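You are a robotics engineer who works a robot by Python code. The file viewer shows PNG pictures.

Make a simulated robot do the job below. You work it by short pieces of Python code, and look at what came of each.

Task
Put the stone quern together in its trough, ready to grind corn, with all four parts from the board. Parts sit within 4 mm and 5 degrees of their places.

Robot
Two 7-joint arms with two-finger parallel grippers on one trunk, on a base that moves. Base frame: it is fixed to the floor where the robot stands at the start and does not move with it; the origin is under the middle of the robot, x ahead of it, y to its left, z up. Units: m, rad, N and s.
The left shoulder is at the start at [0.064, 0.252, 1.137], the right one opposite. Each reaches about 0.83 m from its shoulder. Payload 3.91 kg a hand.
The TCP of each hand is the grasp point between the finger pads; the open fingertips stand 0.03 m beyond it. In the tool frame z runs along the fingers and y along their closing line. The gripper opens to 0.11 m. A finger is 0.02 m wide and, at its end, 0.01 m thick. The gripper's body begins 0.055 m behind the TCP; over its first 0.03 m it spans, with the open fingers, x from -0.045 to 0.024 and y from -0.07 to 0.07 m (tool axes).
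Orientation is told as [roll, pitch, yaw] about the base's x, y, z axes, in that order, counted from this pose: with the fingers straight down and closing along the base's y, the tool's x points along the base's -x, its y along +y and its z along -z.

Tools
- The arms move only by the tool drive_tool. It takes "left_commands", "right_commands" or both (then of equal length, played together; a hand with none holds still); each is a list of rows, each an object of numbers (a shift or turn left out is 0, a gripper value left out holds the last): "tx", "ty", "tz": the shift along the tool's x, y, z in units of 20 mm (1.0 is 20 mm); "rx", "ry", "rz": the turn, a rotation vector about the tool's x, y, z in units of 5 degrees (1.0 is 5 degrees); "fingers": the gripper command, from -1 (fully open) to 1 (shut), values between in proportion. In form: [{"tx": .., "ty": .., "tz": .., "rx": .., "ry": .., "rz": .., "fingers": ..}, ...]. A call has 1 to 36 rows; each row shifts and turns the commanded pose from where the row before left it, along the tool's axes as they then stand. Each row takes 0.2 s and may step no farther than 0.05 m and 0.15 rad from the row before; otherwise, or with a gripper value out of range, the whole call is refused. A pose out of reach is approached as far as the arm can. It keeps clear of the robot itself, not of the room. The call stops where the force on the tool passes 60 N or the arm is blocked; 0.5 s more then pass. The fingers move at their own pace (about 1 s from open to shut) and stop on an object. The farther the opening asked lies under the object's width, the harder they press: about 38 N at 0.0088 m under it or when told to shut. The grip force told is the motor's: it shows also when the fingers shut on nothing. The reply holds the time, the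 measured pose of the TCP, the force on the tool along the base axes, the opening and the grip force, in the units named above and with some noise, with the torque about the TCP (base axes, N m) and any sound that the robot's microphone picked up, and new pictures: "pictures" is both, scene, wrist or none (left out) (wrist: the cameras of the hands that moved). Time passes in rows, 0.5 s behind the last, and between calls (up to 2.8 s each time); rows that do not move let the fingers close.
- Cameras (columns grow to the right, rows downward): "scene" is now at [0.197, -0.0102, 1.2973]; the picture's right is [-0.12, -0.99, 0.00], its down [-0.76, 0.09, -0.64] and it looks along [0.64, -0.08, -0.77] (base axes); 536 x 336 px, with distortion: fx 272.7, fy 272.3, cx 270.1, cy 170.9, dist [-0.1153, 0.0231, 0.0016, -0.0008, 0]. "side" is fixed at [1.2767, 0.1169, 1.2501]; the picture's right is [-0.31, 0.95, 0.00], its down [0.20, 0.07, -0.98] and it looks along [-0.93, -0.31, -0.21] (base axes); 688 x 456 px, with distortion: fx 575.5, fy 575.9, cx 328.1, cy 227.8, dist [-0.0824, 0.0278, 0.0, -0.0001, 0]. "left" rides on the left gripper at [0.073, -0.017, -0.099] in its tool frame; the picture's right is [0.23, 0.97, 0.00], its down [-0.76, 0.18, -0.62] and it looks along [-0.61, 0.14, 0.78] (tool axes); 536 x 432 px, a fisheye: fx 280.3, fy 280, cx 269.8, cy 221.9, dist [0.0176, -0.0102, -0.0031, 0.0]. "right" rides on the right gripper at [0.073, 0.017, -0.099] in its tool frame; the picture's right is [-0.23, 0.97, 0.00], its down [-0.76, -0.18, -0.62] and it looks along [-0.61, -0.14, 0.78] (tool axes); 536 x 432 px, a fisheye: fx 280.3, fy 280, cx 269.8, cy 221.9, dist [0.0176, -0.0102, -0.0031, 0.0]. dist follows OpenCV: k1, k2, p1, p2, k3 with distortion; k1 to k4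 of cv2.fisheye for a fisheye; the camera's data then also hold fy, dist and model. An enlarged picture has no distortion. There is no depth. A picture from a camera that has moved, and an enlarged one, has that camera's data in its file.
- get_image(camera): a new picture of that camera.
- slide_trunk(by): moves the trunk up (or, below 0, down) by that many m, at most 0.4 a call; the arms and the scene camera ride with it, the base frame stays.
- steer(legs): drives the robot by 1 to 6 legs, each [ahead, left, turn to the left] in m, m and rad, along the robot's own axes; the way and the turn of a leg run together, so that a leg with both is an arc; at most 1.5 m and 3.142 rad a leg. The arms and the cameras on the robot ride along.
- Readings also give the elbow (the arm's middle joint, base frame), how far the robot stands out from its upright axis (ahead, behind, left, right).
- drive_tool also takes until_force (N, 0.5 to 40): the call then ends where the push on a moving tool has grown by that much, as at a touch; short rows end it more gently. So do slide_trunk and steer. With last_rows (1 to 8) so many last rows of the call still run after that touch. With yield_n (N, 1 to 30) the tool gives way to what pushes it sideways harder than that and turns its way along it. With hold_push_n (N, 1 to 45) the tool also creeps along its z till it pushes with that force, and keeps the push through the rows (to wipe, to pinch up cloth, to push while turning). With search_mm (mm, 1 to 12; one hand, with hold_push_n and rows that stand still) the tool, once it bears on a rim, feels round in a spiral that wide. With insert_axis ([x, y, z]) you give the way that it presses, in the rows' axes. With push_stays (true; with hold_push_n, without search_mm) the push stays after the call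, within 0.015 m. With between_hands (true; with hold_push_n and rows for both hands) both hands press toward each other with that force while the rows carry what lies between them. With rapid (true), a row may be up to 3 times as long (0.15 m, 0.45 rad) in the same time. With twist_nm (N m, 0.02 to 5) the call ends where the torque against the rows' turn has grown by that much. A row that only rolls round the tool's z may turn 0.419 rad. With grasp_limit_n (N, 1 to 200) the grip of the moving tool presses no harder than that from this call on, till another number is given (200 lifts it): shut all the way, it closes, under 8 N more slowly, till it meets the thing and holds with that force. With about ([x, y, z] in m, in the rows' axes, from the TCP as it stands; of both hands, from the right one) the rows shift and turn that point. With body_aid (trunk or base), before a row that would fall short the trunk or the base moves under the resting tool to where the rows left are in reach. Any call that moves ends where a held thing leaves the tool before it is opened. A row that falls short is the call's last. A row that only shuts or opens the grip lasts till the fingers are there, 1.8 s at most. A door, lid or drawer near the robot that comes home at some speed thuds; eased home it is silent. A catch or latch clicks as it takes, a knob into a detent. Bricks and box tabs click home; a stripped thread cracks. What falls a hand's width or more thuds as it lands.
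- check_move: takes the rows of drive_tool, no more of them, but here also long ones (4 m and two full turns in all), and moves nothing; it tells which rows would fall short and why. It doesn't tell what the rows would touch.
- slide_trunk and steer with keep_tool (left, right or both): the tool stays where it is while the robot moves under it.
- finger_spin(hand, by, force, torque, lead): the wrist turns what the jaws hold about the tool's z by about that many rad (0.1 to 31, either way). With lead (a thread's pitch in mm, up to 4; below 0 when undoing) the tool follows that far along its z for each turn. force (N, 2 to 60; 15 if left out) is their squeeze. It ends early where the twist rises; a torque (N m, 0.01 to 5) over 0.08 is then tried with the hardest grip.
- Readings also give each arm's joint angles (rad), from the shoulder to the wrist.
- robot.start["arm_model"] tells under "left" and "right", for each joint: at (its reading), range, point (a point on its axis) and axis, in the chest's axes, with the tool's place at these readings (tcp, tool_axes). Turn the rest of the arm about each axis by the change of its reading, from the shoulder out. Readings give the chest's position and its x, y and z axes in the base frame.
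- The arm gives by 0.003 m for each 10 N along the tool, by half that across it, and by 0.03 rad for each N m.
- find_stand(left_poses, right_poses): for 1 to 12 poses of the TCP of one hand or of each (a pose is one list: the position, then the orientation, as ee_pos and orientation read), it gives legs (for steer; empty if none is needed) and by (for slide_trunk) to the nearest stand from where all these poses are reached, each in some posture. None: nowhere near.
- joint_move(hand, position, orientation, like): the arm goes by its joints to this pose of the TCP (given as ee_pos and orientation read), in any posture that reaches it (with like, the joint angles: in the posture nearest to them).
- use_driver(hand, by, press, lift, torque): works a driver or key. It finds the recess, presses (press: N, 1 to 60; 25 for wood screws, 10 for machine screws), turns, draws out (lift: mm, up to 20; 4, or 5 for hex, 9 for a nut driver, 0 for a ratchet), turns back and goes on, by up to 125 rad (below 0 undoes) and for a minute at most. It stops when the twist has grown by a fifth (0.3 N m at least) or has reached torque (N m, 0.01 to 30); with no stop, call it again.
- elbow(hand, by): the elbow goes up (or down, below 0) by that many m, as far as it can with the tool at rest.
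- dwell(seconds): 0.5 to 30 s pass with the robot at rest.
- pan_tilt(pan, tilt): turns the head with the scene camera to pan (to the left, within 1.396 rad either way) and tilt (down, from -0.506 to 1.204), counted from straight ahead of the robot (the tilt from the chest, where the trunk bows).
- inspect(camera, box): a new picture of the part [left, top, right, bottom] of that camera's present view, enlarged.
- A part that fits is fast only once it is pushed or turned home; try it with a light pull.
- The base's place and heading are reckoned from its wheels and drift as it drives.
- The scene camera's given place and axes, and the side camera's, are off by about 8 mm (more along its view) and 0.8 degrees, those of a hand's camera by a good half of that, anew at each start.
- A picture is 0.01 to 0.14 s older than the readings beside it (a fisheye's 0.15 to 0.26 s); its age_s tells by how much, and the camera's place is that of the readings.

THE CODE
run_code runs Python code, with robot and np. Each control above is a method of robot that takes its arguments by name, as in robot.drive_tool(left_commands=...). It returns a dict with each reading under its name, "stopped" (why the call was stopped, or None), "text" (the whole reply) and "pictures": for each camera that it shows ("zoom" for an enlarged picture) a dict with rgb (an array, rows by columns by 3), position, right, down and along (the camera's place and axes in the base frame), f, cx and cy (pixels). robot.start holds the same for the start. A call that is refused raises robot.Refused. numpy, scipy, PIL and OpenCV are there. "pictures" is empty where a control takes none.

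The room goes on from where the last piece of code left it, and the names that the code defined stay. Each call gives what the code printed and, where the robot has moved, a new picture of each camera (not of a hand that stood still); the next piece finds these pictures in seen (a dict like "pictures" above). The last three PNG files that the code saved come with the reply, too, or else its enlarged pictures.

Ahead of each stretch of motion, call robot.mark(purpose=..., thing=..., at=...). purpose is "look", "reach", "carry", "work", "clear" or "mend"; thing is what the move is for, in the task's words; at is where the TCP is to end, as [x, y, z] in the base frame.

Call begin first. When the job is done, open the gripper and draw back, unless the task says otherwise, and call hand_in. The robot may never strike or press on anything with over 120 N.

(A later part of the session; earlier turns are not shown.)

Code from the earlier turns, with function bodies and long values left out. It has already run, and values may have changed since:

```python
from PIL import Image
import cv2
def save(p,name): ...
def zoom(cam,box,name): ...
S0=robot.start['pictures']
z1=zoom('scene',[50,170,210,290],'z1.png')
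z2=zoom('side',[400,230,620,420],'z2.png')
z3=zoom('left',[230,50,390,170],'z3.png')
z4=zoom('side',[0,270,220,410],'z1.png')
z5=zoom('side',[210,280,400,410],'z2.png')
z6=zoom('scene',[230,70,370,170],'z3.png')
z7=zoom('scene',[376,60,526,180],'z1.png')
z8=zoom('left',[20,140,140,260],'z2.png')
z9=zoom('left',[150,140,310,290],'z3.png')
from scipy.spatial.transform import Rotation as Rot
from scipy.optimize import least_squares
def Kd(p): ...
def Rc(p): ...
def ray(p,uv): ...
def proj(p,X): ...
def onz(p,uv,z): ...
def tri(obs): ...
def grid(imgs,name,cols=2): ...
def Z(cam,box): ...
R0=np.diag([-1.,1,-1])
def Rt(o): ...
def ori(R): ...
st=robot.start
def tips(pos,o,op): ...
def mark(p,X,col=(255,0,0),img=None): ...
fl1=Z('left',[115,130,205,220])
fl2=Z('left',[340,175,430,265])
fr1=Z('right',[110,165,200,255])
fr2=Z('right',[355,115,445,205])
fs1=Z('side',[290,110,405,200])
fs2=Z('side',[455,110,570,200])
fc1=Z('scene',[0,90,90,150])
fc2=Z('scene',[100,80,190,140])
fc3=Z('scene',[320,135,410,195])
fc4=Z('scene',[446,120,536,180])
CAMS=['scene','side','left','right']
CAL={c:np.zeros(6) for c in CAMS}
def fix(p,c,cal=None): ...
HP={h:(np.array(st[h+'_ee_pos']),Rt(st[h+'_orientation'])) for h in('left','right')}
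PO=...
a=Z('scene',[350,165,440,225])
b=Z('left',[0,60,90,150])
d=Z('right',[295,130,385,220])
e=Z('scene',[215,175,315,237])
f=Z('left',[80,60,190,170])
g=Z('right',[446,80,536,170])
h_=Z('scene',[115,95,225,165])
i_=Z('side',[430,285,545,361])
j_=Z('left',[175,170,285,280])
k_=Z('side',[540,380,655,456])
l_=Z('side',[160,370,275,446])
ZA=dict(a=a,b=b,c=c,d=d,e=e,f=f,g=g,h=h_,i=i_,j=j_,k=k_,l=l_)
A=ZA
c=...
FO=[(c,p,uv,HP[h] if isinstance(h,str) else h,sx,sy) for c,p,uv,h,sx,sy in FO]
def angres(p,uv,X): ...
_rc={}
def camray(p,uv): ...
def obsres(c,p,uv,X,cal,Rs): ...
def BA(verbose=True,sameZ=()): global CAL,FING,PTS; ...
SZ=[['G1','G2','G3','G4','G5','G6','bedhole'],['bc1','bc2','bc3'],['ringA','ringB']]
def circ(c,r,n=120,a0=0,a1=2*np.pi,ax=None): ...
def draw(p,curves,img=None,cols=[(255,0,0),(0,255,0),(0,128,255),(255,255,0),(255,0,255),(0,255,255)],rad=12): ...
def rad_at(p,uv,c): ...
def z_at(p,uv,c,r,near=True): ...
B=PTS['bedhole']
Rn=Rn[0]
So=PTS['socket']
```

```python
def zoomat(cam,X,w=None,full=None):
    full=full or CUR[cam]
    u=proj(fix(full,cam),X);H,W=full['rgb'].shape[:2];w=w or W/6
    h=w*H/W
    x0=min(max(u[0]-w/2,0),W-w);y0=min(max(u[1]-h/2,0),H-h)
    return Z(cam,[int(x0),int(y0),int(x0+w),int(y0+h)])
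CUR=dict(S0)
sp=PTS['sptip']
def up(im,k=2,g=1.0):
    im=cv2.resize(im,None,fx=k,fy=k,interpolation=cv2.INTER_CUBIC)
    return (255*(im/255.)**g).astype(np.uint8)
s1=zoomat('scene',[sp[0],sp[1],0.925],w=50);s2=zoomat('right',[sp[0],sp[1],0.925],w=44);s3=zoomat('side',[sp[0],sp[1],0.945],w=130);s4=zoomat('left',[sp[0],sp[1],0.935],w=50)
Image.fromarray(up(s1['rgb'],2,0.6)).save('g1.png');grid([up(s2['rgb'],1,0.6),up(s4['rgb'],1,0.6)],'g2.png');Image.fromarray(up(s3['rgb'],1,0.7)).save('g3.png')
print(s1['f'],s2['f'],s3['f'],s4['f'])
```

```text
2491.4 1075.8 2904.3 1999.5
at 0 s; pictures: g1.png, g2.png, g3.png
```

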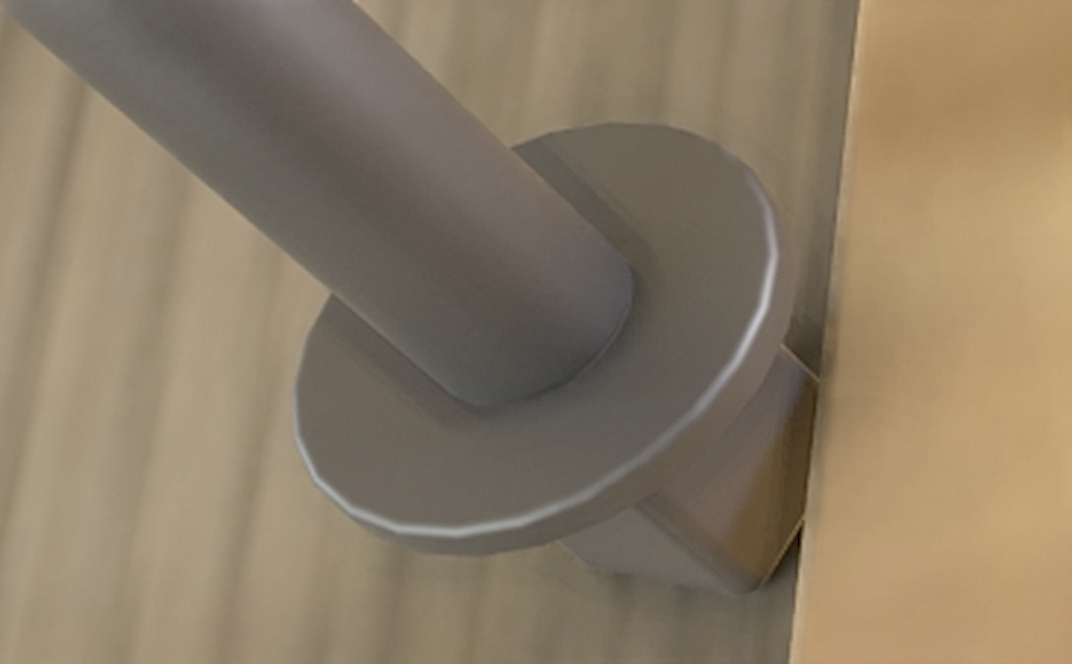

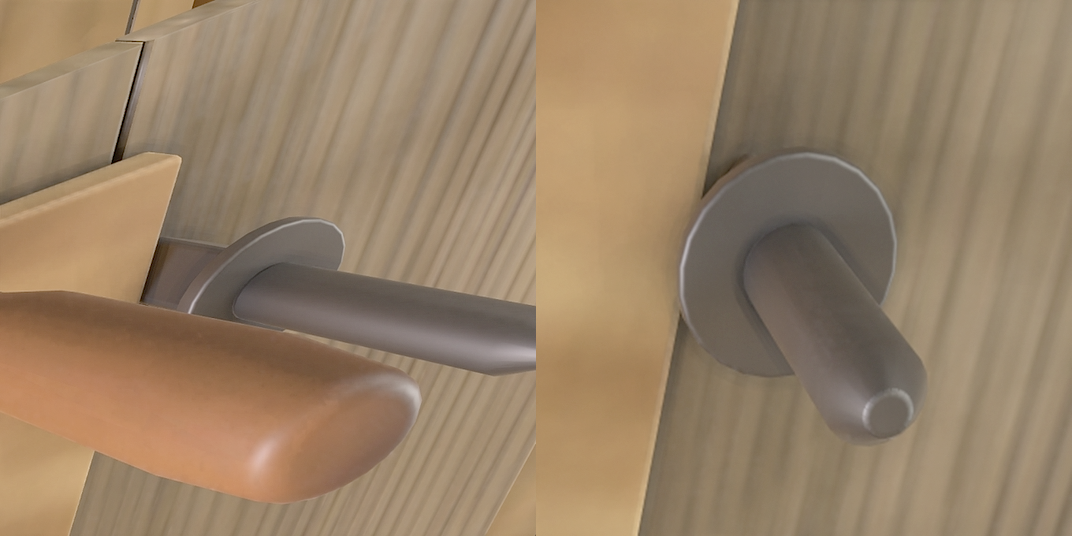

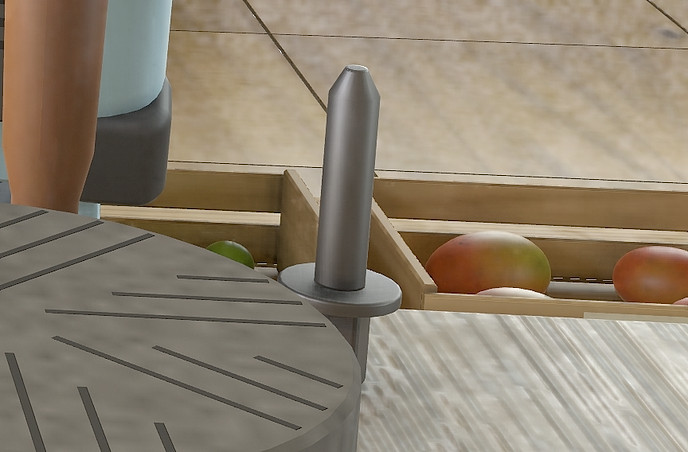

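```python
col,_=tri([(fix(s1,'scene'),(268,163)),(fix(s3,'side'),(340,283)),(fix(s4,'left'),(252,263))]);print(col,_)
print(tri([(fix(s3,'side'),(357,68)),(fix(s4,'left'),(351,413)),(fix(z1,'scene'),(125,126))]))
print('collar r',rad_at(fix(s3,'side'),[(280,277),(401,291)],col),rad_at(fix(s3,'side'),[(315,280),(366,284)],col))
for zz in (0.895,0.898,0.901):
    print(zz,onz(fix(s1,'scene'),np.array([(600,570),(745,592),(762,585),(803,520),(820,385)])/2,zz)-col*[1,1,0])
def sq(c,w,yaw,z0,z1,n=30):
    P=[];C=[np.array([sx*w/2,sy*w/2]) for sx,sy in[(1,1),(-1,1),(-1,-1),(1,-1)]];Rz=Rot.from_euler('z',yaw).as_matrix()[:2,:2]
    for i in range(4):
        for t in np.linspace(0,1,n):
            P.append(np.r_[c[:2]+Rz@C[i],z0+(z1-z0)*t]);P.append(np.r_[c[:2]+Rz@(C[i]*(1-t)+C[(i+1)%4]*t),z0])
    return np.array(P)
ims=[]
for p,c in[(s1,'scene'),(s2,'right'),(s3,'side'),(s4,'left')]:
    ims.append(draw(fix(p,c),[circ(col,0.018),sq(col,0.016,np.radians(8.6),0.898,0.923)],img=up(p['rgb'],1,0.6),rad=8))
grid(ims,'g1.png')
```

```text
[0.4063 0.2046 0.9271] [0.0002, 0.0001, 0.0003]
(array([0.4069, 0.2047, 0.9933]), [0.0001, 0.0003, 0.0003])
collar r [0.0163 0.0166] [0.0067 0.0074]
0.895 [[-0.0044  0.0091  0.895 ]
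 [-0.0078 -0.0028  0.895 ]
 [-0.0073 -0.004   0.895 ]
 [-0.0022 -0.0058  0.895 ]
 [ 0.0097 -0.0043  0.895 ]]
0.898 [[-0.0059  0.0073  0.898 ]
 [-0.0093 -0.0045  0.898 ]
 [-0.0088 -0.0057  0.898 ]
 [-0.0037 -0.0075  0.898 ]
 [ 0.0081 -0.006   0.898 ]]
0.901 [[-0.0074  0.0055  0.901 ]
 [-0.0107 -0.0062  0.901 ]
 [-0.0103 -0.0073  0.901 ]
 [-0.0052 -0.0092  0.901 ]
 [ 0.0064 -0.0076  0.901 ]]
at 0 s; pictures: g1.png
```

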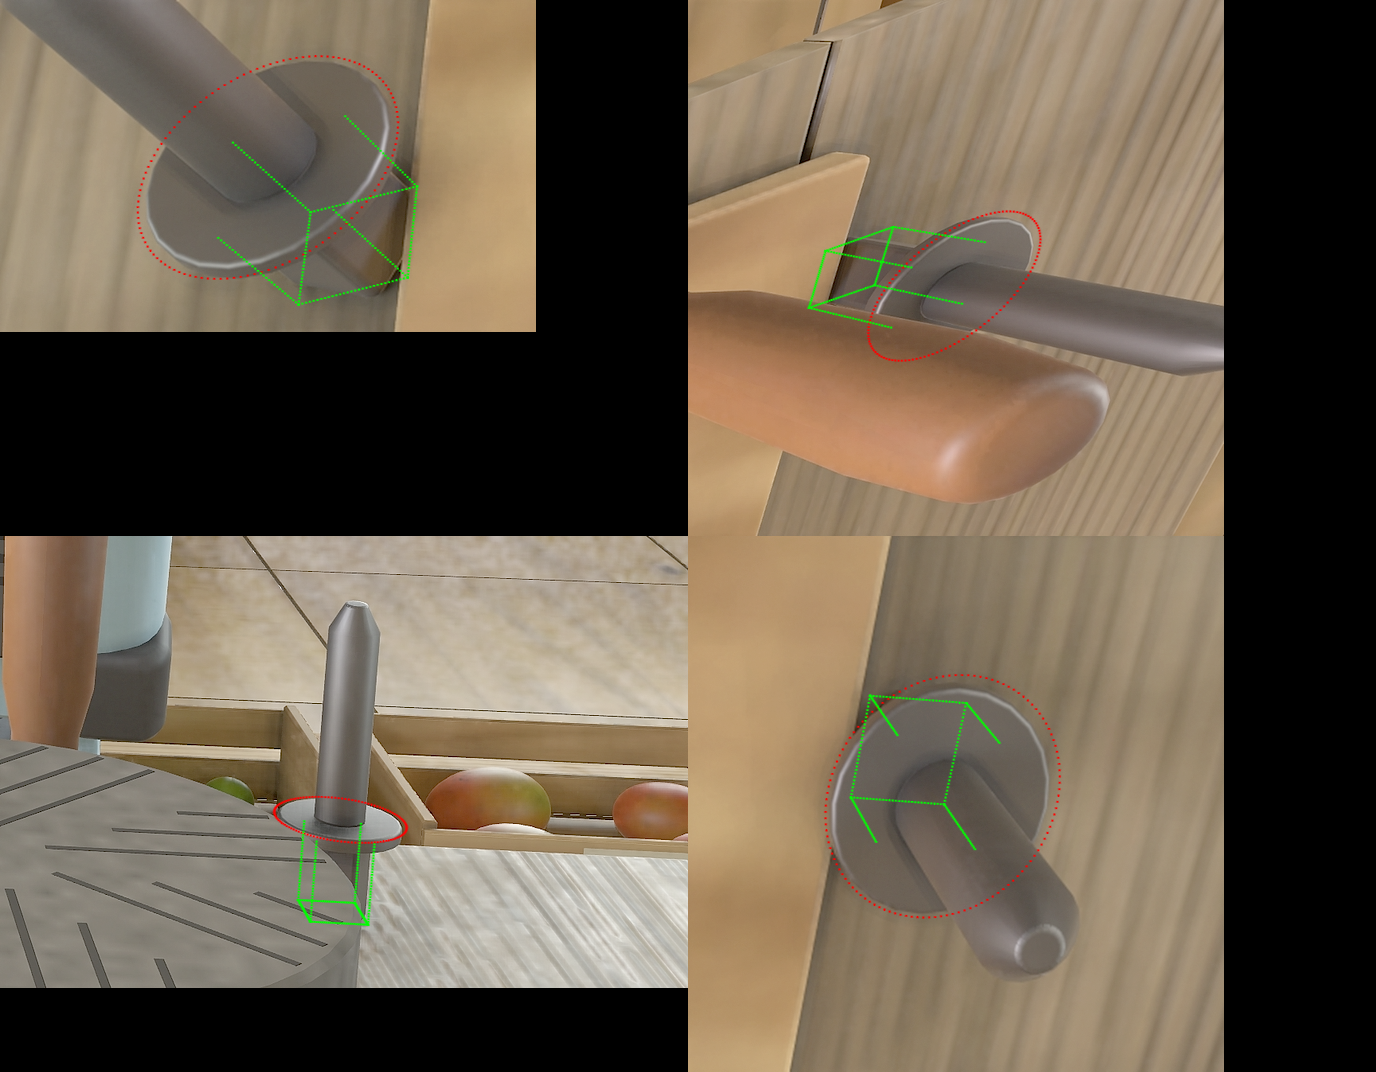

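```python
ims=[]
for p,c in[(s1,'scene'),(s2,'right'),(s3,'side'),(s4,'left')]:
    ims.append(draw(fix(p,c),[circ(col,0.0165),sq(col,0.015,np.radians(-18),0.896,0.923,n=10)],img=up(p['rgb'],1,0.6),rad=8))
grid(ims,'g1.png')
hp_=PTS['htop']
h1=zoomat('scene',[hp_[0],hp_[1],0.975],w=150);h2=zoomat('side',[hp_[0],hp_[1],0.99],w=150);h3=zoomat('left',[hp_[0],hp_[1],0.99],w=70)
ims=[]
for p,c in[(h1,'scene'),(h2,'side'),(h3,'left'),(A['g'],'right')]:
    ims.append(draw(fix(p,c),[circ(hp_,0.012,40),circ([hp_[0],hp_[1],0.9073],0.01,40),circ([hp_[0],hp_[1],0.94],0.01,40),circ([hp_[0],hp_[1],0.96],0.013,40),circ([hp_[0],hp_[1],1.0],0.014,40)],img=up(p['rgb'],1,0.7),rad=8))
grid(ims,'g2.png')
```

```text
at 0 s; pictures: g1.png, g2.png
```

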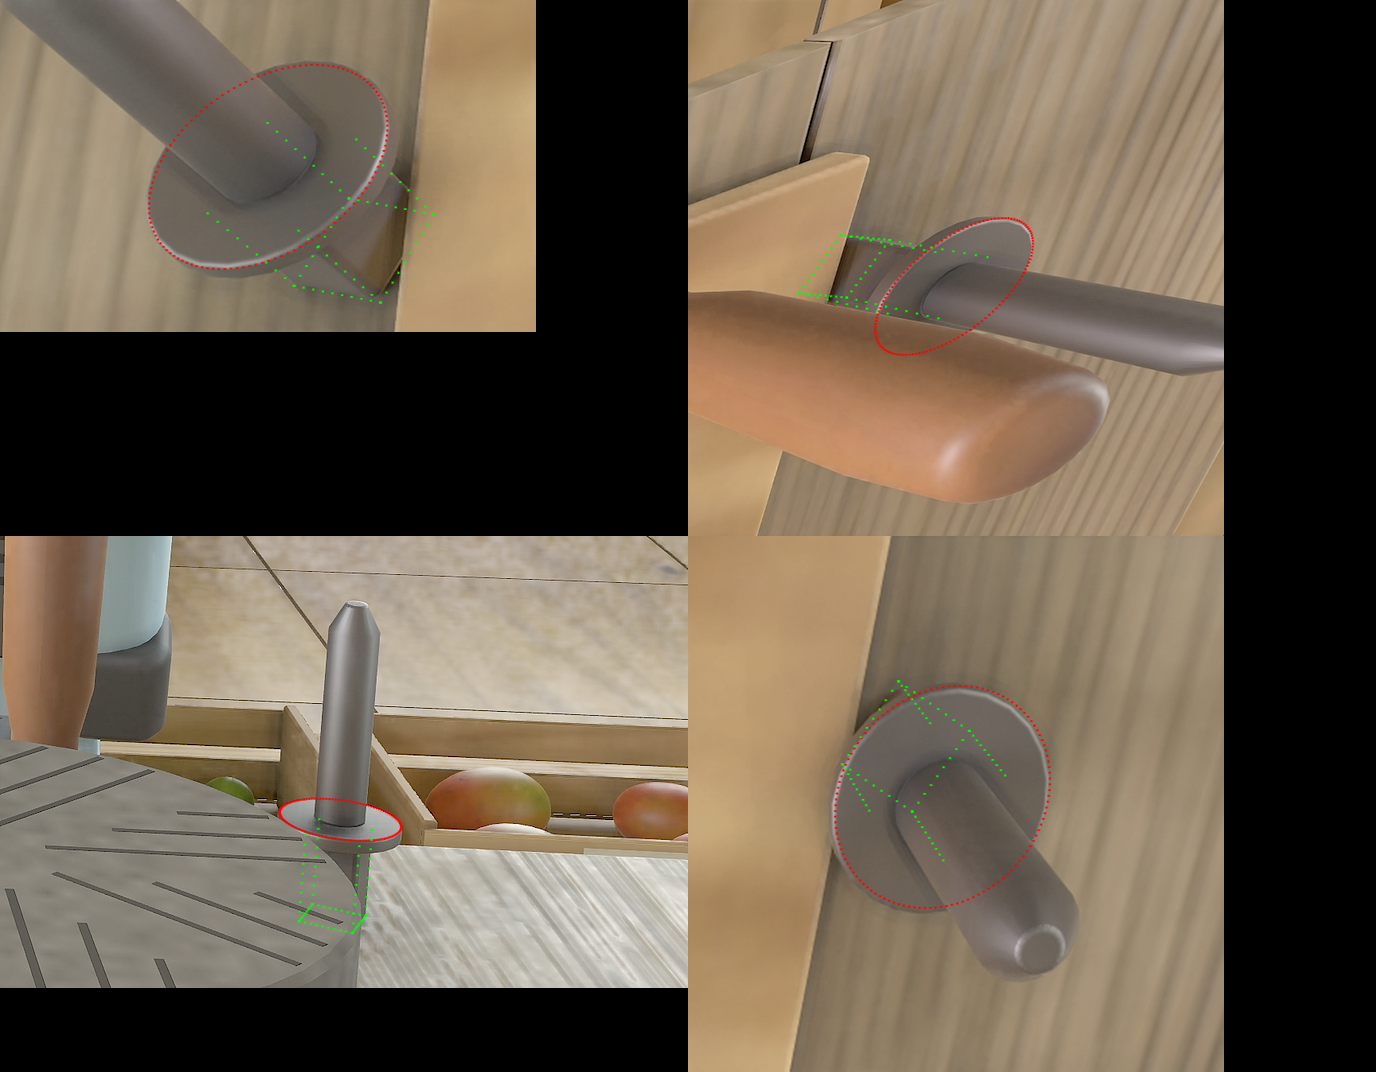

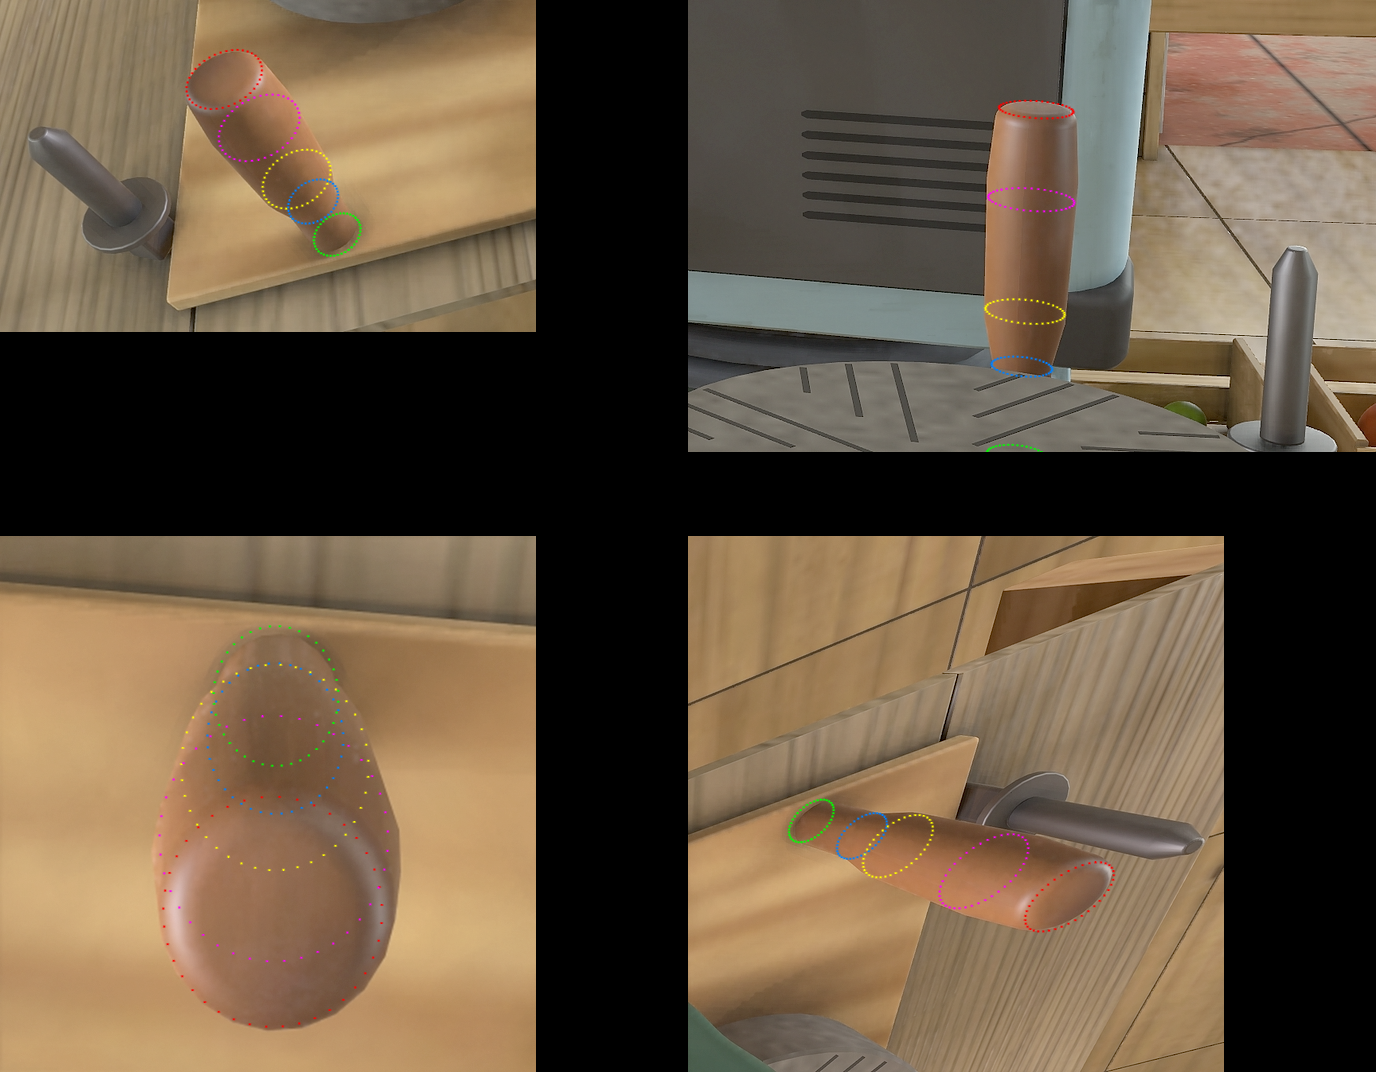

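```python
AM=st['arm_model']
def fk(h,q,full=False):
    m=AM[h];R=np.eye(3);t=np.zeros(3);pts=[];axs=[]
    for i in range(7):
        p=np.array(m['point'][i]);a=np.array(m['axis'][i]);a=a/np.linalg.norm(a)
        pts.append(R@p+t);axs.append(R@a)
        Ri=Rot.from_rotvec(a*(q[i]-m['at'][i])).as_matrix()
        t=R@(p-Ri@p)+t;R=R@Ri
    T=np.array(m['tool_axes']).T
    return (R@np.array(m['tcp'])+t,R@T,np.array(pts),np.array(axs))
CH=(np.array(st['chest position']),np.array(st['chest axes']).T)
p,R,pts,_=fk('left',st['left_joint angles']);print(CH[0]+CH[1]@p,CH[1]@R,(CH[0]+pts@CH[1].T))
def ik(h,P,Rw,q0,ch,it=60):
    Pc=ch[1].T@(P-ch[0]);Rcx=ch[1].T@Rw;q=np.array(q0,float);lo,hi=np.array(AM[h]['range']).T
    for k in range(it):
        p,R,pts,axs=fk(h,q);e=np.r_[Pc-p,0.3*Rot.from_matrix(Rcx@R.T).as_rotvec()]
        J=np.r_[np.cross(axs,p-pts).T,0.3*axs.T]
        Ji=J.T@np.linalg.inv(J@J.T+1e-4*np.eye(6))
        mid=(lo+hi)/2;s=(q-mid)/((hi-lo)/2);g=-0.1*s**7
        dq=Ji@e+((np.eye(7)-Ji@J)@g if k<it-10 else 0)
        q=np.clip(q+dq*min(1,0.3/max(1e-9,abs(dq).max())),lo,hi)
    return q,np.linalg.norm(e),ch[0]+ch[1]@pts[3]
ZU=np.array([0,0,1.])
def frame(heading,tilt):
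    # fingers lean toward 'heading' (deg) by tilt (deg); camera on the wrist's side for tilt>0
    return Rot.from_euler('z',heading,degrees=True).as_matrix()@Rot.from_euler('y',-tilt,degrees=True).as_matrix()@R0
print(frame(0,30))
RS=0.09
def stonegrip(c,zc,ang,tilt,side,camin,gap=0.0):
    # ang: heading of the squeeze line (0: left hand at +y); zc: height of the fingertip contact
    u=Rot.from_euler('z',ang,degrees=True).apply([0,1.,0])*(1 if side=='left' else -1)
    hd=np.degrees(np.arctan2(-u[1],-u[0]))
    R=frame(hd+180,-tilt) if camin else frame(hd,tilt)
    tipx=0.0096 if camin else -0.0096
    contact=np.r_[c[:2],zc]+u*(np.sqrt(RS**2-0.0555**2)+gap)
    return contact-R@np.array([tipx,0,0.0295]),R
BED=PTS['bedhole'].copy();RUN=np.array([0.6172,-0.1335,0.9737]);SOC=PTS['socket'].copy()
def pose6(P,R): return list(map(float,np.r_[P,ori(R)]))
for tilt in(20,30):
  for ci in(True,False):
    L=[];Rr=[]
    for c,zc,ang in[(BED,0.95,25),(BED,1.05,25),(RUN,0.95,9),(SOC,1.09,-10),(SOC,0.97,-10)]:
        L.append(pose6(*stonegrip(c,zc,ang,tilt,'left',ci)));Rr.append(pose6(*stonegrip(c,zc,ang,tilt,'right',ci)))
    r=robot.find_stand(left_poses=L,right_poses=Rr);print(tilt,ci,r if r is None else {k:v for k,v in r.items() if k!='pictures'})
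```

```text
[0.4137 0.1272 1.1572] [[-1.      0.0004  0.0003]
 [ 0.0003  1.      0.0003]
 [-0.0003  0.0002 -1.    ]] [[0.0644 0.1825 1.1362]
 [0.0644 0.2525 1.1362]
 [0.149  0.3027 1.153 ]
 [0.3576 0.3963 1.2071]
 [0.3942 0.3152 1.2583]
 [0.4136 0.1272 1.3472]
 [0.4136 0.1271 1.2922]]
[[-0.866  0.     0.5  ]
 [ 0.     1.     0.   ]
 [-0.5    0.    -0.866]]
20 True {'stopped': None, 'text': 'legs: None\nby: None', 'legs': None, 'by': None}
20 False {'stopped': None, 'text': 'legs: None\nby: None', 'legs': None, 'by': None}
30 True {'stopped': None, 'text': 'legs: None\nby: None', 'legs': None, 'by': None}
30 False {'stopped': None, 'text': 'legs: None\nby: None', 'legs': None, 'by': None}
at 0 s; pictures: scene, side
```

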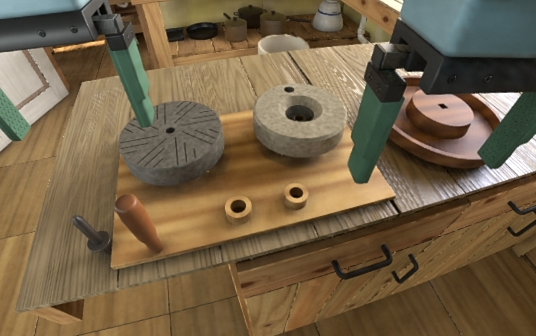

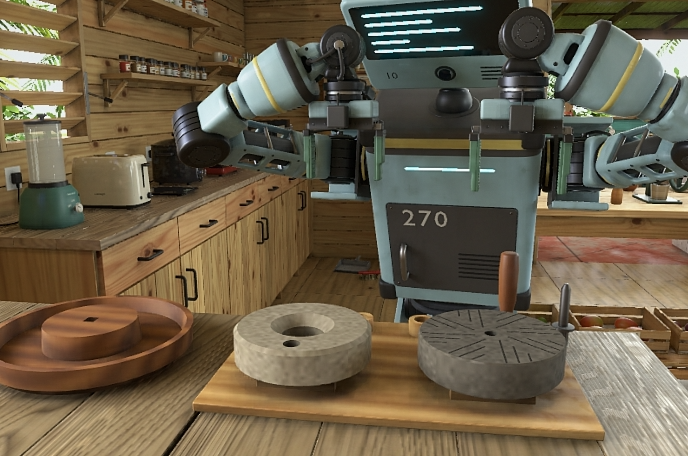

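```python
def fs(items,tilt,ci):
    L=[pose6(*stonegrip(c,zc,ang,tilt,'left',ci)) for c,zc,ang in items];Rr=[pose6(*stonegrip(c,zc,ang,tilt,'right',ci)) for c,zc,ang in items]
    r=robot.find_stand(left_poses=L,right_poses=Rr);return r['legs'],r['by']
for tilt,ci in[(20,False),(30,True)]:
    print(tilt,ci)
    print(' bed',fs([(BED,0.95,9),(BED,1.05,9)],tilt,ci))
    print(' run',fs([(RUN,0.95,0),(RUN,1.05,0)],tilt,ci))
    print(' soc',fs([(SOC,0.97,9),(SOC,1.09,9)],tilt,ci))
    print(' soc-20',fs([(SOC,0.97,-20),(SOC,1.09,-20)],tilt,ci))
    print(' run+soc',fs([(RUN,0.95,15),(RUN,1.05,15),(SOC,0.97,-5),(SOC,1.09,-5)],tilt,ci))
    print(' bed+run',fs([(RUN,0.95,0),(RUN,1.05,0),(BED,0.95,15),(BED,1.05,15)],tilt,ci))
```

```text
20 False
 bed ([[0.075, 0.15, 0.0]], 0.0)
 run ([[0.075, -0.15, 0.0]], 0.0)
 soc ([[0.075, -0.375, 0.0]], 0.0)
 soc-20 ([[0.15, -0.6, 0.0]], 0.0)
 run+soc ([[0.075, -0.3, 0.0]], 0.0)
 bed+run ([[0.075, -0.15, 0.0], [0.0, 0.0, 0.262]], 0.0)
30 True
 bed ([[0.075, 0.15, 0.0]], 0.0)
 run ([[0.075, -0.15, 0.0]], 0.0)
 soc ([[0.075, -0.375, 0.0]], 0.0)
 soc-20 ([[0.075, -0.375, 0.0], [0.0, 0.0, -0.262]], 0.0)
 run+soc ([[0.075, -0.3, 0.0]], 0.0)
 bed+run ([[0.075, -0.15, 0.0], [0.0, 0.0, 0.262]], 0.0)
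at 0 s; pictures: scene, side
```

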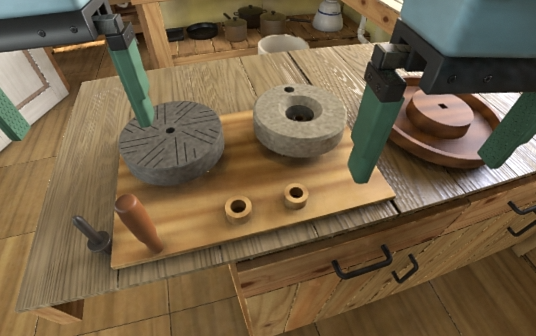

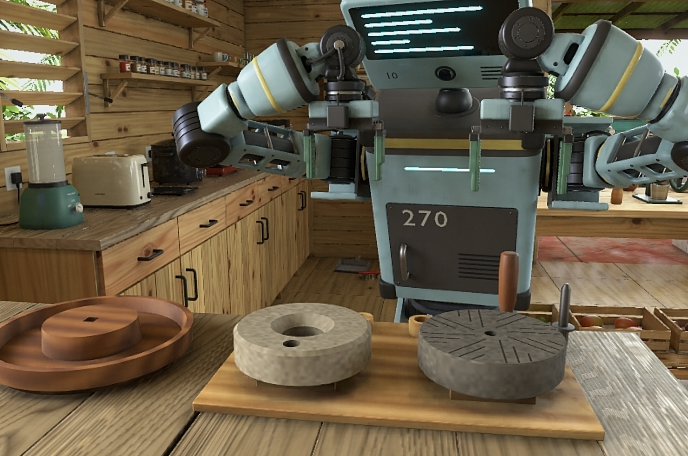

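```python
b1=Z('left',[0,0,130,105]);b2=Z('right',[180,0,400,110]);b3=Z('side',[340,170,620,350])
save(b1,'g1.png');save(b2,'g2.png');save(b3,'g3.png')
def chest_at(x,y,hd):
    Rz=Rot.from_euler('z',hd,degrees=True).as_matrix()
    return (np.array([x,y,0])+Rz@(CH[0]-[-0.0017,-0.0024,0]),Rz@CH[1])
def slerp_path(P0,R0_,P1,R1,n):
    rv=Rot.from_matrix(R1@R0_.T).as_rotvec()
    return [(P0+(P1-P0)*s,Rot.from_rotvec(rv*s).as_matrix()@R0_) for s in np.linspace(0,1,n+1)[1:]]
def track(h,q,path,ch):
    for P,R in path:
        q,e,el=ik(h,P,R,q,ch,it=20)
    return q,e,el
for ci,tilt in[(True,30),(False,20)]:
  for base,c,zc,ang in[((0.02,0.0,8.6),BED,0.95,9),((0.04,-0.2,8.6),RUN,0.95,9),((0.075,-0.45,8.6),SOC,0.97,9),((0.06,-0.25,8.6),BED,0.95,25),((0.06,-0.25,8.6),SOC,0.97,-10)]:
    ch=chest_at(*base)
    for h in('left','right'):
        p,R,_,_=fk(h,st[h+'_joint angles']);P0=ch[0]+ch[1]@p;Rr=ch[1]@R
        P1,R1=stonegrip(c,zc,ang,tilt,h,ci)
        q,e,el=track(h,st[h+'_joint angles'],slerp_path(P0,Rr,P1,R1,8),ch)
        print(ci,base,h,q.round(2),round(e,4),el)
```

```text
True (0.02, 0.0, 8.6) left [ 2.04  0.63 -1.58  1.52 -1.22  1.17 -0.75] 0.0 [0.3052 0.4743 1.1369]
True (0.02, 0.0, 8.6) right [ 2.01  0.55 -1.53  1.48  1.88 -1.18  2.43] 0.0 [ 0.4403 -0.3396  1.1293]
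True (0.04, -0.2, 8.6) left [ 2.04  0.52 -1.58  1.44 -1.23  1.15 -0.72] 0.0 [0.3464 0.2456 1.1373]
True (0.04, -0.2, 8.6) right [ 2.    0.62 -1.52  1.46  1.91 -1.22  2.34] 0.0 [ 0.4528 -0.5601  1.1275]
True (0.075, -0.45, 8.6) left [ 2.09  0.39 -1.59  1.51 -1.28  1.11 -0.5 ] 0.0 [ 0.4025 -0.0423  1.1521]
True (0.075, -0.45, 8.6) right [ 2.03  0.85 -1.51  1.62  1.96 -1.27  2.29] 0.0 [ 0.4515 -0.8778  1.1371]
True (0.06, -0.25, 8.6) left [ 2.02  1.17 -1.55  1.59 -1.16  1.25 -0.93] 0.0 [0.1984 0.327  1.1338]
True (0.06, -0.25, 8.6) right [ 2.01 -0.38 -1.45  0.34  1.92 -1.37  1.97] 0.0723 [ 0.4305 -0.2867  1.1372]
True (0.06, -0.25, 8.6) left [ 2.07 -0.4  -1.55  0.25 -1.08  1.39 -1.19] 0.0697 [ 0.4019 -0.1     1.1466]
True (0.06, -0.25, 8.6) right [ 2.    1.32 -1.47  1.71  1.98 -1.3   2.24] 0.0 [ 0.3193 -0.7816  1.1351]
False (0.02, 0.0, 8.6) left [ 1.85  0.52 -1.23  1.49 -1.55  1.52 -3.  ] 0.2282 [0.3224 0.4454 1.0887]
False (0.02, 0.0, 8.6) right [ 1.99  0.47 -1.44  1.45  1.71 -1.38 -0.61] 0.0 [ 0.4477 -0.3127  1.1242]
False (0.04, -0.2, 8.6) left [ 1.88  0.41 -1.27  1.41 -1.56  1.49 -3.  ] 0.2221 [0.3612 0.2154 1.0954]
False (0.04, -0.2, 8.6) right [ 1.98  0.54 -1.44  1.44  1.73 -1.4  -0.69] 0.0 [ 0.4614 -0.5357  1.124 ]
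False (0.075, -0.45, 8.6) left [ 1.94  0.28 -1.31  1.44 -1.56  1.47 -3.  ] 0.1668 [ 0.4163 -0.0769  1.1106]
False (0.075, -0.45, 8.6) right [ 2.    0.78 -1.41  1.63  1.79 -1.44 -0.73] 0.0 [ 0.4647 -0.8574  1.1321]
False (0.06, -0.25, 8.6) left [ 1.66  1.05 -0.99  1.61 -1.5   1.57 -3.  ] 0.2743 [0.2241 0.312  1.0825]
False (0.06, -0.25, 8.6) right [ 2.04 -0.4  -1.41  0.33  1.73 -1.46 -1.09] 0.1314 [ 0.4303 -0.2869  1.1484]
False (0.06, -0.25, 8.6) left [ 2.06 -0.4  -1.26  0.25 -1.51  1.49 -3.  ] 0.4248 [ 0.4022 -0.0986  1.1511]
False (0.06, -0.25, 8.6) right [ 1.98  1.25 -1.39  1.73  1.82 -1.45 -0.77] 0.0 [ 0.3387 -0.7704  1.1339]
at 0 s; pictures: g1.png, g2.png, g3.png
```

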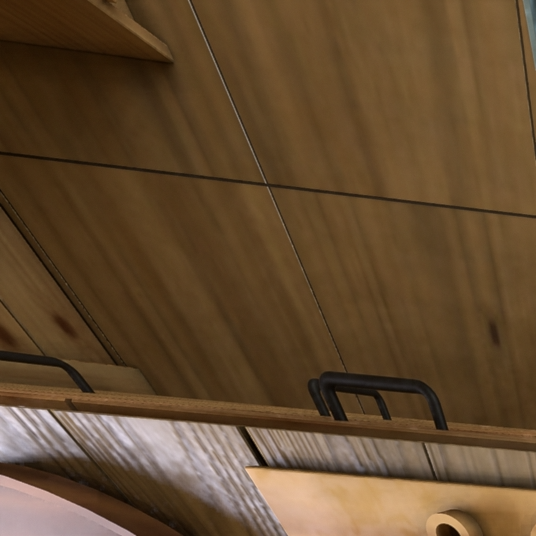

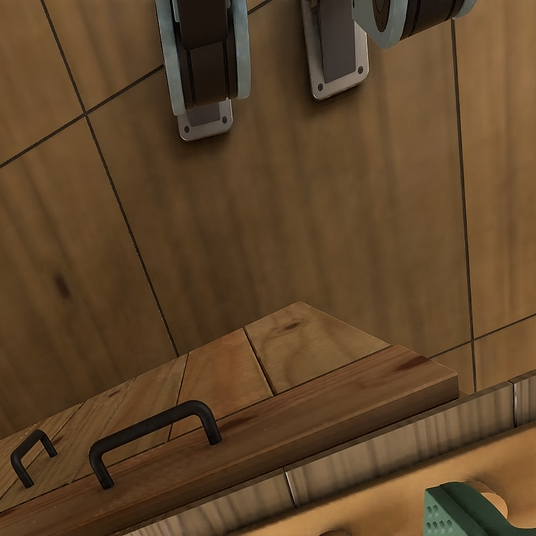

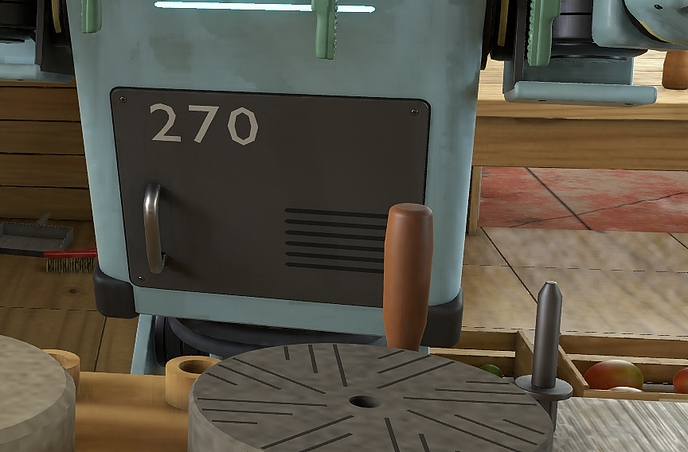

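```python
print('toe',onz(fix(b2,'right'),(205,138),0.02),'knee at z .4/.5',onz(fix(b2,'right'),(210,105),0.4),onz(fix(b2,'right'),(210,105),0.5),'cab',onz(fix(b2,'right'),(300,303),0.0))
print('knee tri',tri([(fix(b2,'right'),(172,108)),(fix(A['b'],'left'),(500,200))]))
TH=8.6
nA=np.array([np.cos(np.radians(TH)),np.sin(np.radians(TH)),0]);nB=np.array([-nA[1],nA[0],0])
def stand(a,b,hd=TH):
    p=a*nA+b*nB;return (p[0],p[1],hd)
def reach(h,P,R,base,q0=None):
    ch=chest_at(*base);q0=st[h+'_joint angles'] if q0 is None else q0
    p,Rr,_,_=fk(h,q0)
    q,e,el=track(h,q0,slerp_path(ch[0]+ch[1]@p,ch[1]@Rr,P,R,6),ch)
    lo,hi=np.array(AM[h]['range']).T
    return f"{h} q{q.round(2)} e{e:.4f} margin{np.minimum(q-lo,hi-q).min():.2f} elbow z{el[2]:.2f}"
SP=np.array([0.4065,0.2046,0.968])
for hp in(-20,-35):
    print('pick',hp,reach('left',SP,frame(hp,30),(0,0,0)))
    for T in[stand(0.08,-0.40),stand(0.08,-0.43)]:
        print('  put',reach('left',np.r_[SOC[:2],0.993],frame(hp+27,30),T))
for T in[stand(0.06,-0.40),stand(0.09,-0.40)]:
    for c,zc,ang in[(RUN,0.95,TH),(RUN,0.95,TH+15),(RUN,0.95,TH-15),(SOC,0.97,TH),(SOC,1.1,TH),(SOC,0.97,TH-15),(SOC,0.97,TH+15)]:
        print(np.round(T,2),zc,ang,[reach(h,*stonegrip(c,zc,ang,25,h,True),T) for h in('left','right')])
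```

```text
toe [ 0.1033 -0.1181  0.02  ] knee at z .4/.5 [ 0.1273 -0.1146  0.4   ] [ 0.1431 -0.1183  0.5   ] cab [0.3787 0.0163 0.    ]
knee tri (array([ 0.1242, -0.159 ,  0.412 ]), [0.0028, 0.0028])
pick -20 left q[ 2.06  1.1  -1.61  2.51 -2.06  1.32 -1.99] e0.0069 margin0.00 elbow z1.14
  put left q[ 2.29 -0.22 -1.74  1.48 -1.83  1.43 -1.42] e0.0000 margin0.18 elbow z1.21
  put left q[ 2.3  -0.13 -1.75  1.6  -1.84  1.43 -1.4 ] e0.0000 margin0.27 elbow z1.21
pick -35 left q[ 2.    1.17 -1.54  2.49 -1.95  1.19 -2.36] e0.0000 margin0.02 elbow z1.13
  put left q[ 2.25 -0.14 -1.71  1.56 -1.89  1.34 -1.65] e0.0000 margin0.26 elbow z1.20
  put left q[ 2.25 -0.05 -1.71  1.67 -1.9   1.34 -1.63] e0.0000 margin0.35 elbow z1.20
[ 0.12 -0.39  8.6 ] 0.95 8.6 ['left q[ 2.06  0.99 -1.57  1.67 -1.21  1.32 -0.93] e0.0000 margin0.69 elbow z1.14', 'right q[ 2.09  0.17 -1.61  1.4   1.78 -1.14  2.76] e0.0000 margin0.24 elbow z1.15']
[ 0.12 -0.39  8.6 ] 0.95 23.6 ['left q[ 2.04  1.09 -1.55  1.87 -1.33  1.22 -0.57] e0.0000 margin0.64 elbow z1.14', 'right q[ 2.04  0.08 -1.55  1.14  1.87 -1.28  2.33] e0.0000 margin0.48 elbow z1.14']
[ 0.12 -0.39  8.6 ] 0.95 -6.4 ['left q[ 2.08  0.87 -1.61  1.46 -1.13  1.43 -1.27] e0.0000 margin0.58 elbow z1.14', 'right q[ 2.25  0.18 -1.81  1.58  1.76 -0.93  3.  ] e0.0595 margin0.00 elbow z1.20']
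[ 0.12 -0.39  8.6 ] 0.97 8.6 ['left q[ 2.13  0.26 -1.61  1.6  -1.37  1.13 -0.26] e0.0000 margin0.66 elbow z1.17', 'right q[ 2.06  1.05 -1.51  1.84  1.91 -1.33  2.33] e0.0000 margin0.67 elbow z1.14']
[ 0.12 -0.39  8.6 ] 1.1 8.6 ['left q[ 2.36  0.23 -1.53  1.47 -1.14  1.29 -0.3 ] e0.0000 margin0.60 elbow z1.24', 'right q[ 2.33  0.98 -1.48  1.72  2.09 -1.55  2.39] e0.0000 margin0.45 elbow z1.20']
[ 0.12 -0.39  8.6 ] 0.97 -6.4 ['left q[ 2.12  0.19 -1.59  1.38 -1.22  1.23 -0.69] e0.0000 margin0.59 elbow z1.16', 'right q[ 2.07  1.14 -1.52  2.02  1.8  -1.24  2.69] e0.0000 margin0.31 elbow z1.14']
[ 0.12 -0.39  8.6 ] 0.97 23.6 ['left q[ 2.16  0.27 -1.62  1.76 -1.54  1.1   0.19] e0.0000 margin0.67 elbow z1.17', 'right q[ 2.07  0.93 -1.53  1.65  1.99 -1.45  2.01] e0.0000 margin0.56 elbow z1.14']
[ 0.15 -0.38  8.6 ] 0.95 8.6 ['left q[ 2.06  1.07 -1.57  1.8  -1.23  1.3  -0.88] e0.0000 margin0.71 elbow z1.14', 'right q[ 2.11  0.2  -1.64  1.54  1.76 -1.1   2.87] e0.0000 margin0.13 elbow z1.16']
[ 0.15 -0.38  8.6 ] 0.95 23.6 ['left q[ 2.04  1.16 -1.55  1.99 -1.35  1.21 -0.52] e0.0000 margin0.52 elbow z1.14', 'right q[ 2.05  0.13 -1.56  1.31  1.86 -1.24  2.44] e0.0000 margin0.53 elbow z1.14']
[ 0.15 -0.38  8.6 ] 0.95 -6.4 ['left q[ 2.08  0.95 -1.6   1.61 -1.14  1.41 -1.2 ] e0.0000 margin0.60 elbow z1.14', 'right q[ 2.26  0.2  -1.8   1.7   1.69 -0.94  3.  ] e0.0953 margin0.00 elbow z1.20']
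[ 0.15 -0.38  8.6 ] 0.97 8.6 ['left q[ 2.14  0.28 -1.61  1.72 -1.41  1.12 -0.15] e0.0000 margin0.68 elbow z1.17', 'right q[ 2.06  1.12 -1.51  1.96  1.9  -1.32  2.39] e0.0000 margin0.55 elbow z1.14']
[ 0.15 -0.38  8.6 ] 1.1 8.6 ['left q[ 2.37  0.26 -1.52  1.6  -1.15  1.27 -0.21] e0.0000 margin0.59 elbow z1.25', 'right q[ 2.34  1.05 -1.47  1.84  2.11 -1.54  2.45] e0.0000 margin0.46 elbow z1.20']
[ 0.15 -0.38  8.6 ] 0.97 -6.4 ['left q[ 2.12  0.22 -1.6   1.52 -1.25  1.2  -0.58] e0.0000 margin0.63 elbow z1.16', 'right q[ 2.07  1.2  -1.52  2.13  1.79 -1.23  2.74] e0.0000 margin0.26 elbow z1.14']
[ 0.15 -0.38  8.6 ] 0.97 23.6 ['left q[ 2.17  0.28 -1.63  1.87 -1.58  1.1   0.3 ] e0.0000 margin0.65 elbow z1.18', 'right q[ 2.07  1.01 -1.52  1.78  1.98 -1.42  2.07] e0.0000 margin0.58 elbow z1.14']
at 0 s; pictures: none, as the robot has not moved
```

```python
ST_T=(0.12,-0.33,0);ST_B=(0.085,-0.07,0)
for tl,hp in[(20,-30),(20,-35),(15,-30)]:
    print(tl,hp,reach('left',SP,frame(hp,tl),(0,0,0)),reach('left',np.r_[SOC[:2],0.993],frame(hp+27,tl),ST_T))
for T,c,zc in[(ST_B,BED,0.95),(ST_B,BED,1.1),(ST_T,RUN,0.95),(ST_T,RUN,1.1),(ST_T,SOC,0.97),(ST_T,SOC,1.1)]:
    print(T,zc,[reach(h,*stonegrip(c,zc,13,25,h,True),T) for h in('left','right')])
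from scipy.interpolate import PchipInterpolator
LAST=dict(st)
def cur(h): return np.array(LAST[h+'_ee_pos'],float),Rt(LAST[h+'_orientation'])
def plan(way,n):
    # way: list of (P,R,opening or None); returns n+1 eased samples along a smooth curve
    P=np.array([w[0] for w in way]);Rb=way[0][1]
    V=np.array([Rot.from_matrix(w[1]@Rb.T).as_rotvec() for w in way])
    d=np.maximum(np.linalg.norm(np.diff(P,axis=0),axis=1),0.25*np.linalg.norm(np.diff(V,axis=0),axis=1))+1e-6
    s=np.r_[0,np.cumsum(d)];s/=s[-1]
    t=np.linspace(0,1,n+1);t=0.35*t+0.65*(1-np.cos(np.pi*t))/2
    Pi=PchipInterpolator(s,P)(t);Vi=PchipInterpolator(s,V)(t)
    if all(w[2] is not None for w in way): O=PchipInterpolator(s,[w[2] for w in way])(t)
    else: O=[None]*(n+1)
    return [(Pi[i],Rot.from_rotvec(Vi[i]).as_matrix()@Rb,O[i]) for i in range(n+1)]
def rows(path):
    out=[]
    for (P0,Ra,_),(P1,Rb,o) in zip(path[:-1],path[1:]):
        t=Ra.T@(P1-P0)/0.02;r=np.degrees(Rot.from_matrix(Ra.T@Rb).as_rotvec())/5
        d=dict(tx=t[0],ty=t[1],tz=t[2],rx=r[0],ry=r[1],rz=r[2])
        if o is not None: d['fingers']=float(np.clip(1-o/0.055,-1,1))
        out.append({k:float(v) for k,v in d.items()})
    return out
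def peak(rs): return round(max(np.linalg.norm([r['tx'],r['ty'],r['tz']]) for r in rs)*0.02,4),round(max(np.linalg.norm([r['rx'],r['ry'],r['rz']]) for r in rs)*np.radians(5),3)
def box(x0,x1,y0,y1,z0,z1,s=0.008):
    g=np.meshgrid(*[np.linspace(a,b,max(2,int((b-a)/s)+2)) for a,b in[(x0,x1),(y0,y1),(z0,z1)]]);return np.stack([a.ravel() for a in g],1)
def handpts(h,op):
    cy=-0.017 if h=='left' else 0.017;w=max(0.06,op/2+0.02)
    F=np.r_[box(-.01,.01,op/2,op/2+.011,0,.03),box(-.01,.01,-op/2-.011,-op/2,0,.03),box(-.01,.01,op/2,op/2+.016,-.055,0),box(-.01,.01,-op/2-.016,-op/2,-.055,0)]
    Bd=np.r_[box(-.024,.024,-w,w,-.085,-.055),box(-.045,0,-.02,.02,-.085,-.055),box(-.05,.05,-.06,.06,-.17,-.085),box(.05,.1,cy-.035,cy+.035,-.135,-.085)]
    return F,Bd
def cyld(X,c,r,z0,z1):
    dr=np.linalg.norm(X[:,:2]-np.array(c)[:2],axis=1)-r;dz=np.maximum(z0-X[:,2],X[:,2]-z1)
    return np.where((dr>0)&(dz>0),np.hypot(dr,dz),np.maximum(dr,dz)).min()
OBST={'handle':(PTS['htop'],0.015,0.9,1.032),'bed':(BED,0.09,0.9,0.974),'run':(RUN,0.09,0.9,0.974),'spindle':(SP,0.007,0.9,0.994),'collar':(SP,0.0165,0.9,0.927),'ped':(SOC,0.07,0.9,0.948),'trough':(SOC,0.165,0.9,0.935)}
def clear(h,path,op=0.11,ob=None):
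    ob=ob or OBST;o={}
    for P,R,w in path:
        F,Bd=handpts(h,op if w is None else w)
        for nm,X in(('f',F),('b',Bd)):
            X=P+X@R.T
            for k,v in ob.items(): o[k+nm]=min(o.get(k+nm,9),cyld(X,*v))
    return {k:round(float(v),3) for k,v in o.items() if v<0.06}
RSP=frame(-32,20)
PL,RL=cur('left');PR,RR=cur('right')
pre=SP-RSP[:,2]*0.07
pl=plan([(PL,RL,0.11),(pre+[0,-0.012,0.06],frame(-22,14),0.07),(pre,RSP,0.05)],10)
pr=plan([(PR,RR,0.11),(np.array([0.40,-0.36,1.15]),stonegrip(SOC,1,13,25,'right',True)[1],0.11)],14)
pl=plan([(PL,RL,0.11),(pre+[0,-0.012,0.06],frame(-22,14),0.07),(pre,RSP,0.05)],14)
print(peak(rows(pl)),peak(rows(pr)),clear('left',pl),clear('left',plan([(pre,RSP,0.05),(SP,RSP,0.05)],5)))
print(robot.check_move(left_commands=rows(pl)+rows(plan([(pre,RSP,0.05),(SP,RSP,0.05)],5)),right_commands=rows(pr)+[{}]*5)['text'])
```

```text
20 -30 left q[ 2.08  1.06 -1.58  2.41 -1.8   1.34 -2.28] e0.0000 margin0.10 elbow z1.14 left q[ 2.25 -0.17 -1.71  1.32 -1.68  1.41 -1.69] e0.0000 margin0.23 elbow z1.20
20 -35 left q[ 2.07  1.07 -1.56  2.4  -1.77  1.32 -2.39] e0.0000 margin0.11 elbow z1.14 left q[ 2.24 -0.15 -1.7   1.34 -1.69  1.39 -1.77] e0.0000 margin0.25 elbow z1.20
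15 -30 left q[ 2.11  1.02 -1.59  2.36 -1.71  1.39 -2.3 ] e0.0000 margin0.15 elbow z1.15 left q[ 2.24 -0.18 -1.7   1.24 -1.59  1.43 -1.76] e0.0000 margin0.22 elbow z1.20
(0.085, -0.07, 0) 0.95 ['left q[ 2.04  1.15 -1.55  1.98 -1.33  1.22 -0.56] e0.0000 margin0.53 elbow z1.14', 'right q[ 2.06  0.16 -1.57  1.36  1.84 -1.22  2.51] e0.0000 margin0.49 elbow z1.14']
(0.085, -0.07, 0) 1.1 ['left q[ 2.36  1.08 -1.49  1.86 -1.1   1.49 -0.5 ] e0.0000 margin0.52 elbow z1.20', 'right q[ 2.31  0.11 -1.49  1.23  2.06 -1.41  2.5 ] e0.0000 margin0.50 elbow z1.23']
(0.12, -0.33, 0) 0.95 ['left q[ 2.04  1.2  -1.55  1.96 -1.31  1.23 -0.62] e0.0000 margin0.56 elbow z1.14', 'right q[ 2.06  0.09 -1.57  1.3   1.84 -1.21  2.51] e0.0000 margin0.49 elbow z1.14']
(0.12, -0.33, 0) 1.1 ['left q[ 2.36  1.12 -1.49  1.83 -1.09  1.52 -0.56] e0.0000 margin0.49 elbow z1.19', 'right q[ 2.32  0.04 -1.49  1.16  2.05 -1.41  2.5 ] e0.0000 margin0.44 elbow z1.23']
(0.12, -0.33, 0) 0.97 ['left q[ 2.15  0.32 -1.62  1.72 -1.49  1.11  0.06] e0.0000 margin0.72 elbow z1.17', 'right q[ 2.07  0.88 -1.53  1.61  1.97 -1.43  2.06] e0.0000 margin0.58 elbow z1.14']
(0.12, -0.33, 0) 1.1 ['left q[ 2.38  0.29 -1.53  1.6  -1.23  1.26 -0.01] e0.0000 margin0.59 elbow z1.25', 'right q[ 2.32  0.81 -1.52  1.49  2.13 -1.63  2.11] e0.0000 margin0.38 elbow z1.21']
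(np.float64(0.0153), np.float64(0.065)) (np.float64(0.0206), np.float64(0.136)) {'handlef': 0.035, 'spindlef': 0.024} {'handlef': 0.029, 'spindlef': 0.018, 'collarf': 0.013, 'handleb': 0.02, 'spindleb': 0.028}
every row is in reach
at 0 s; pictures: scene, side
```

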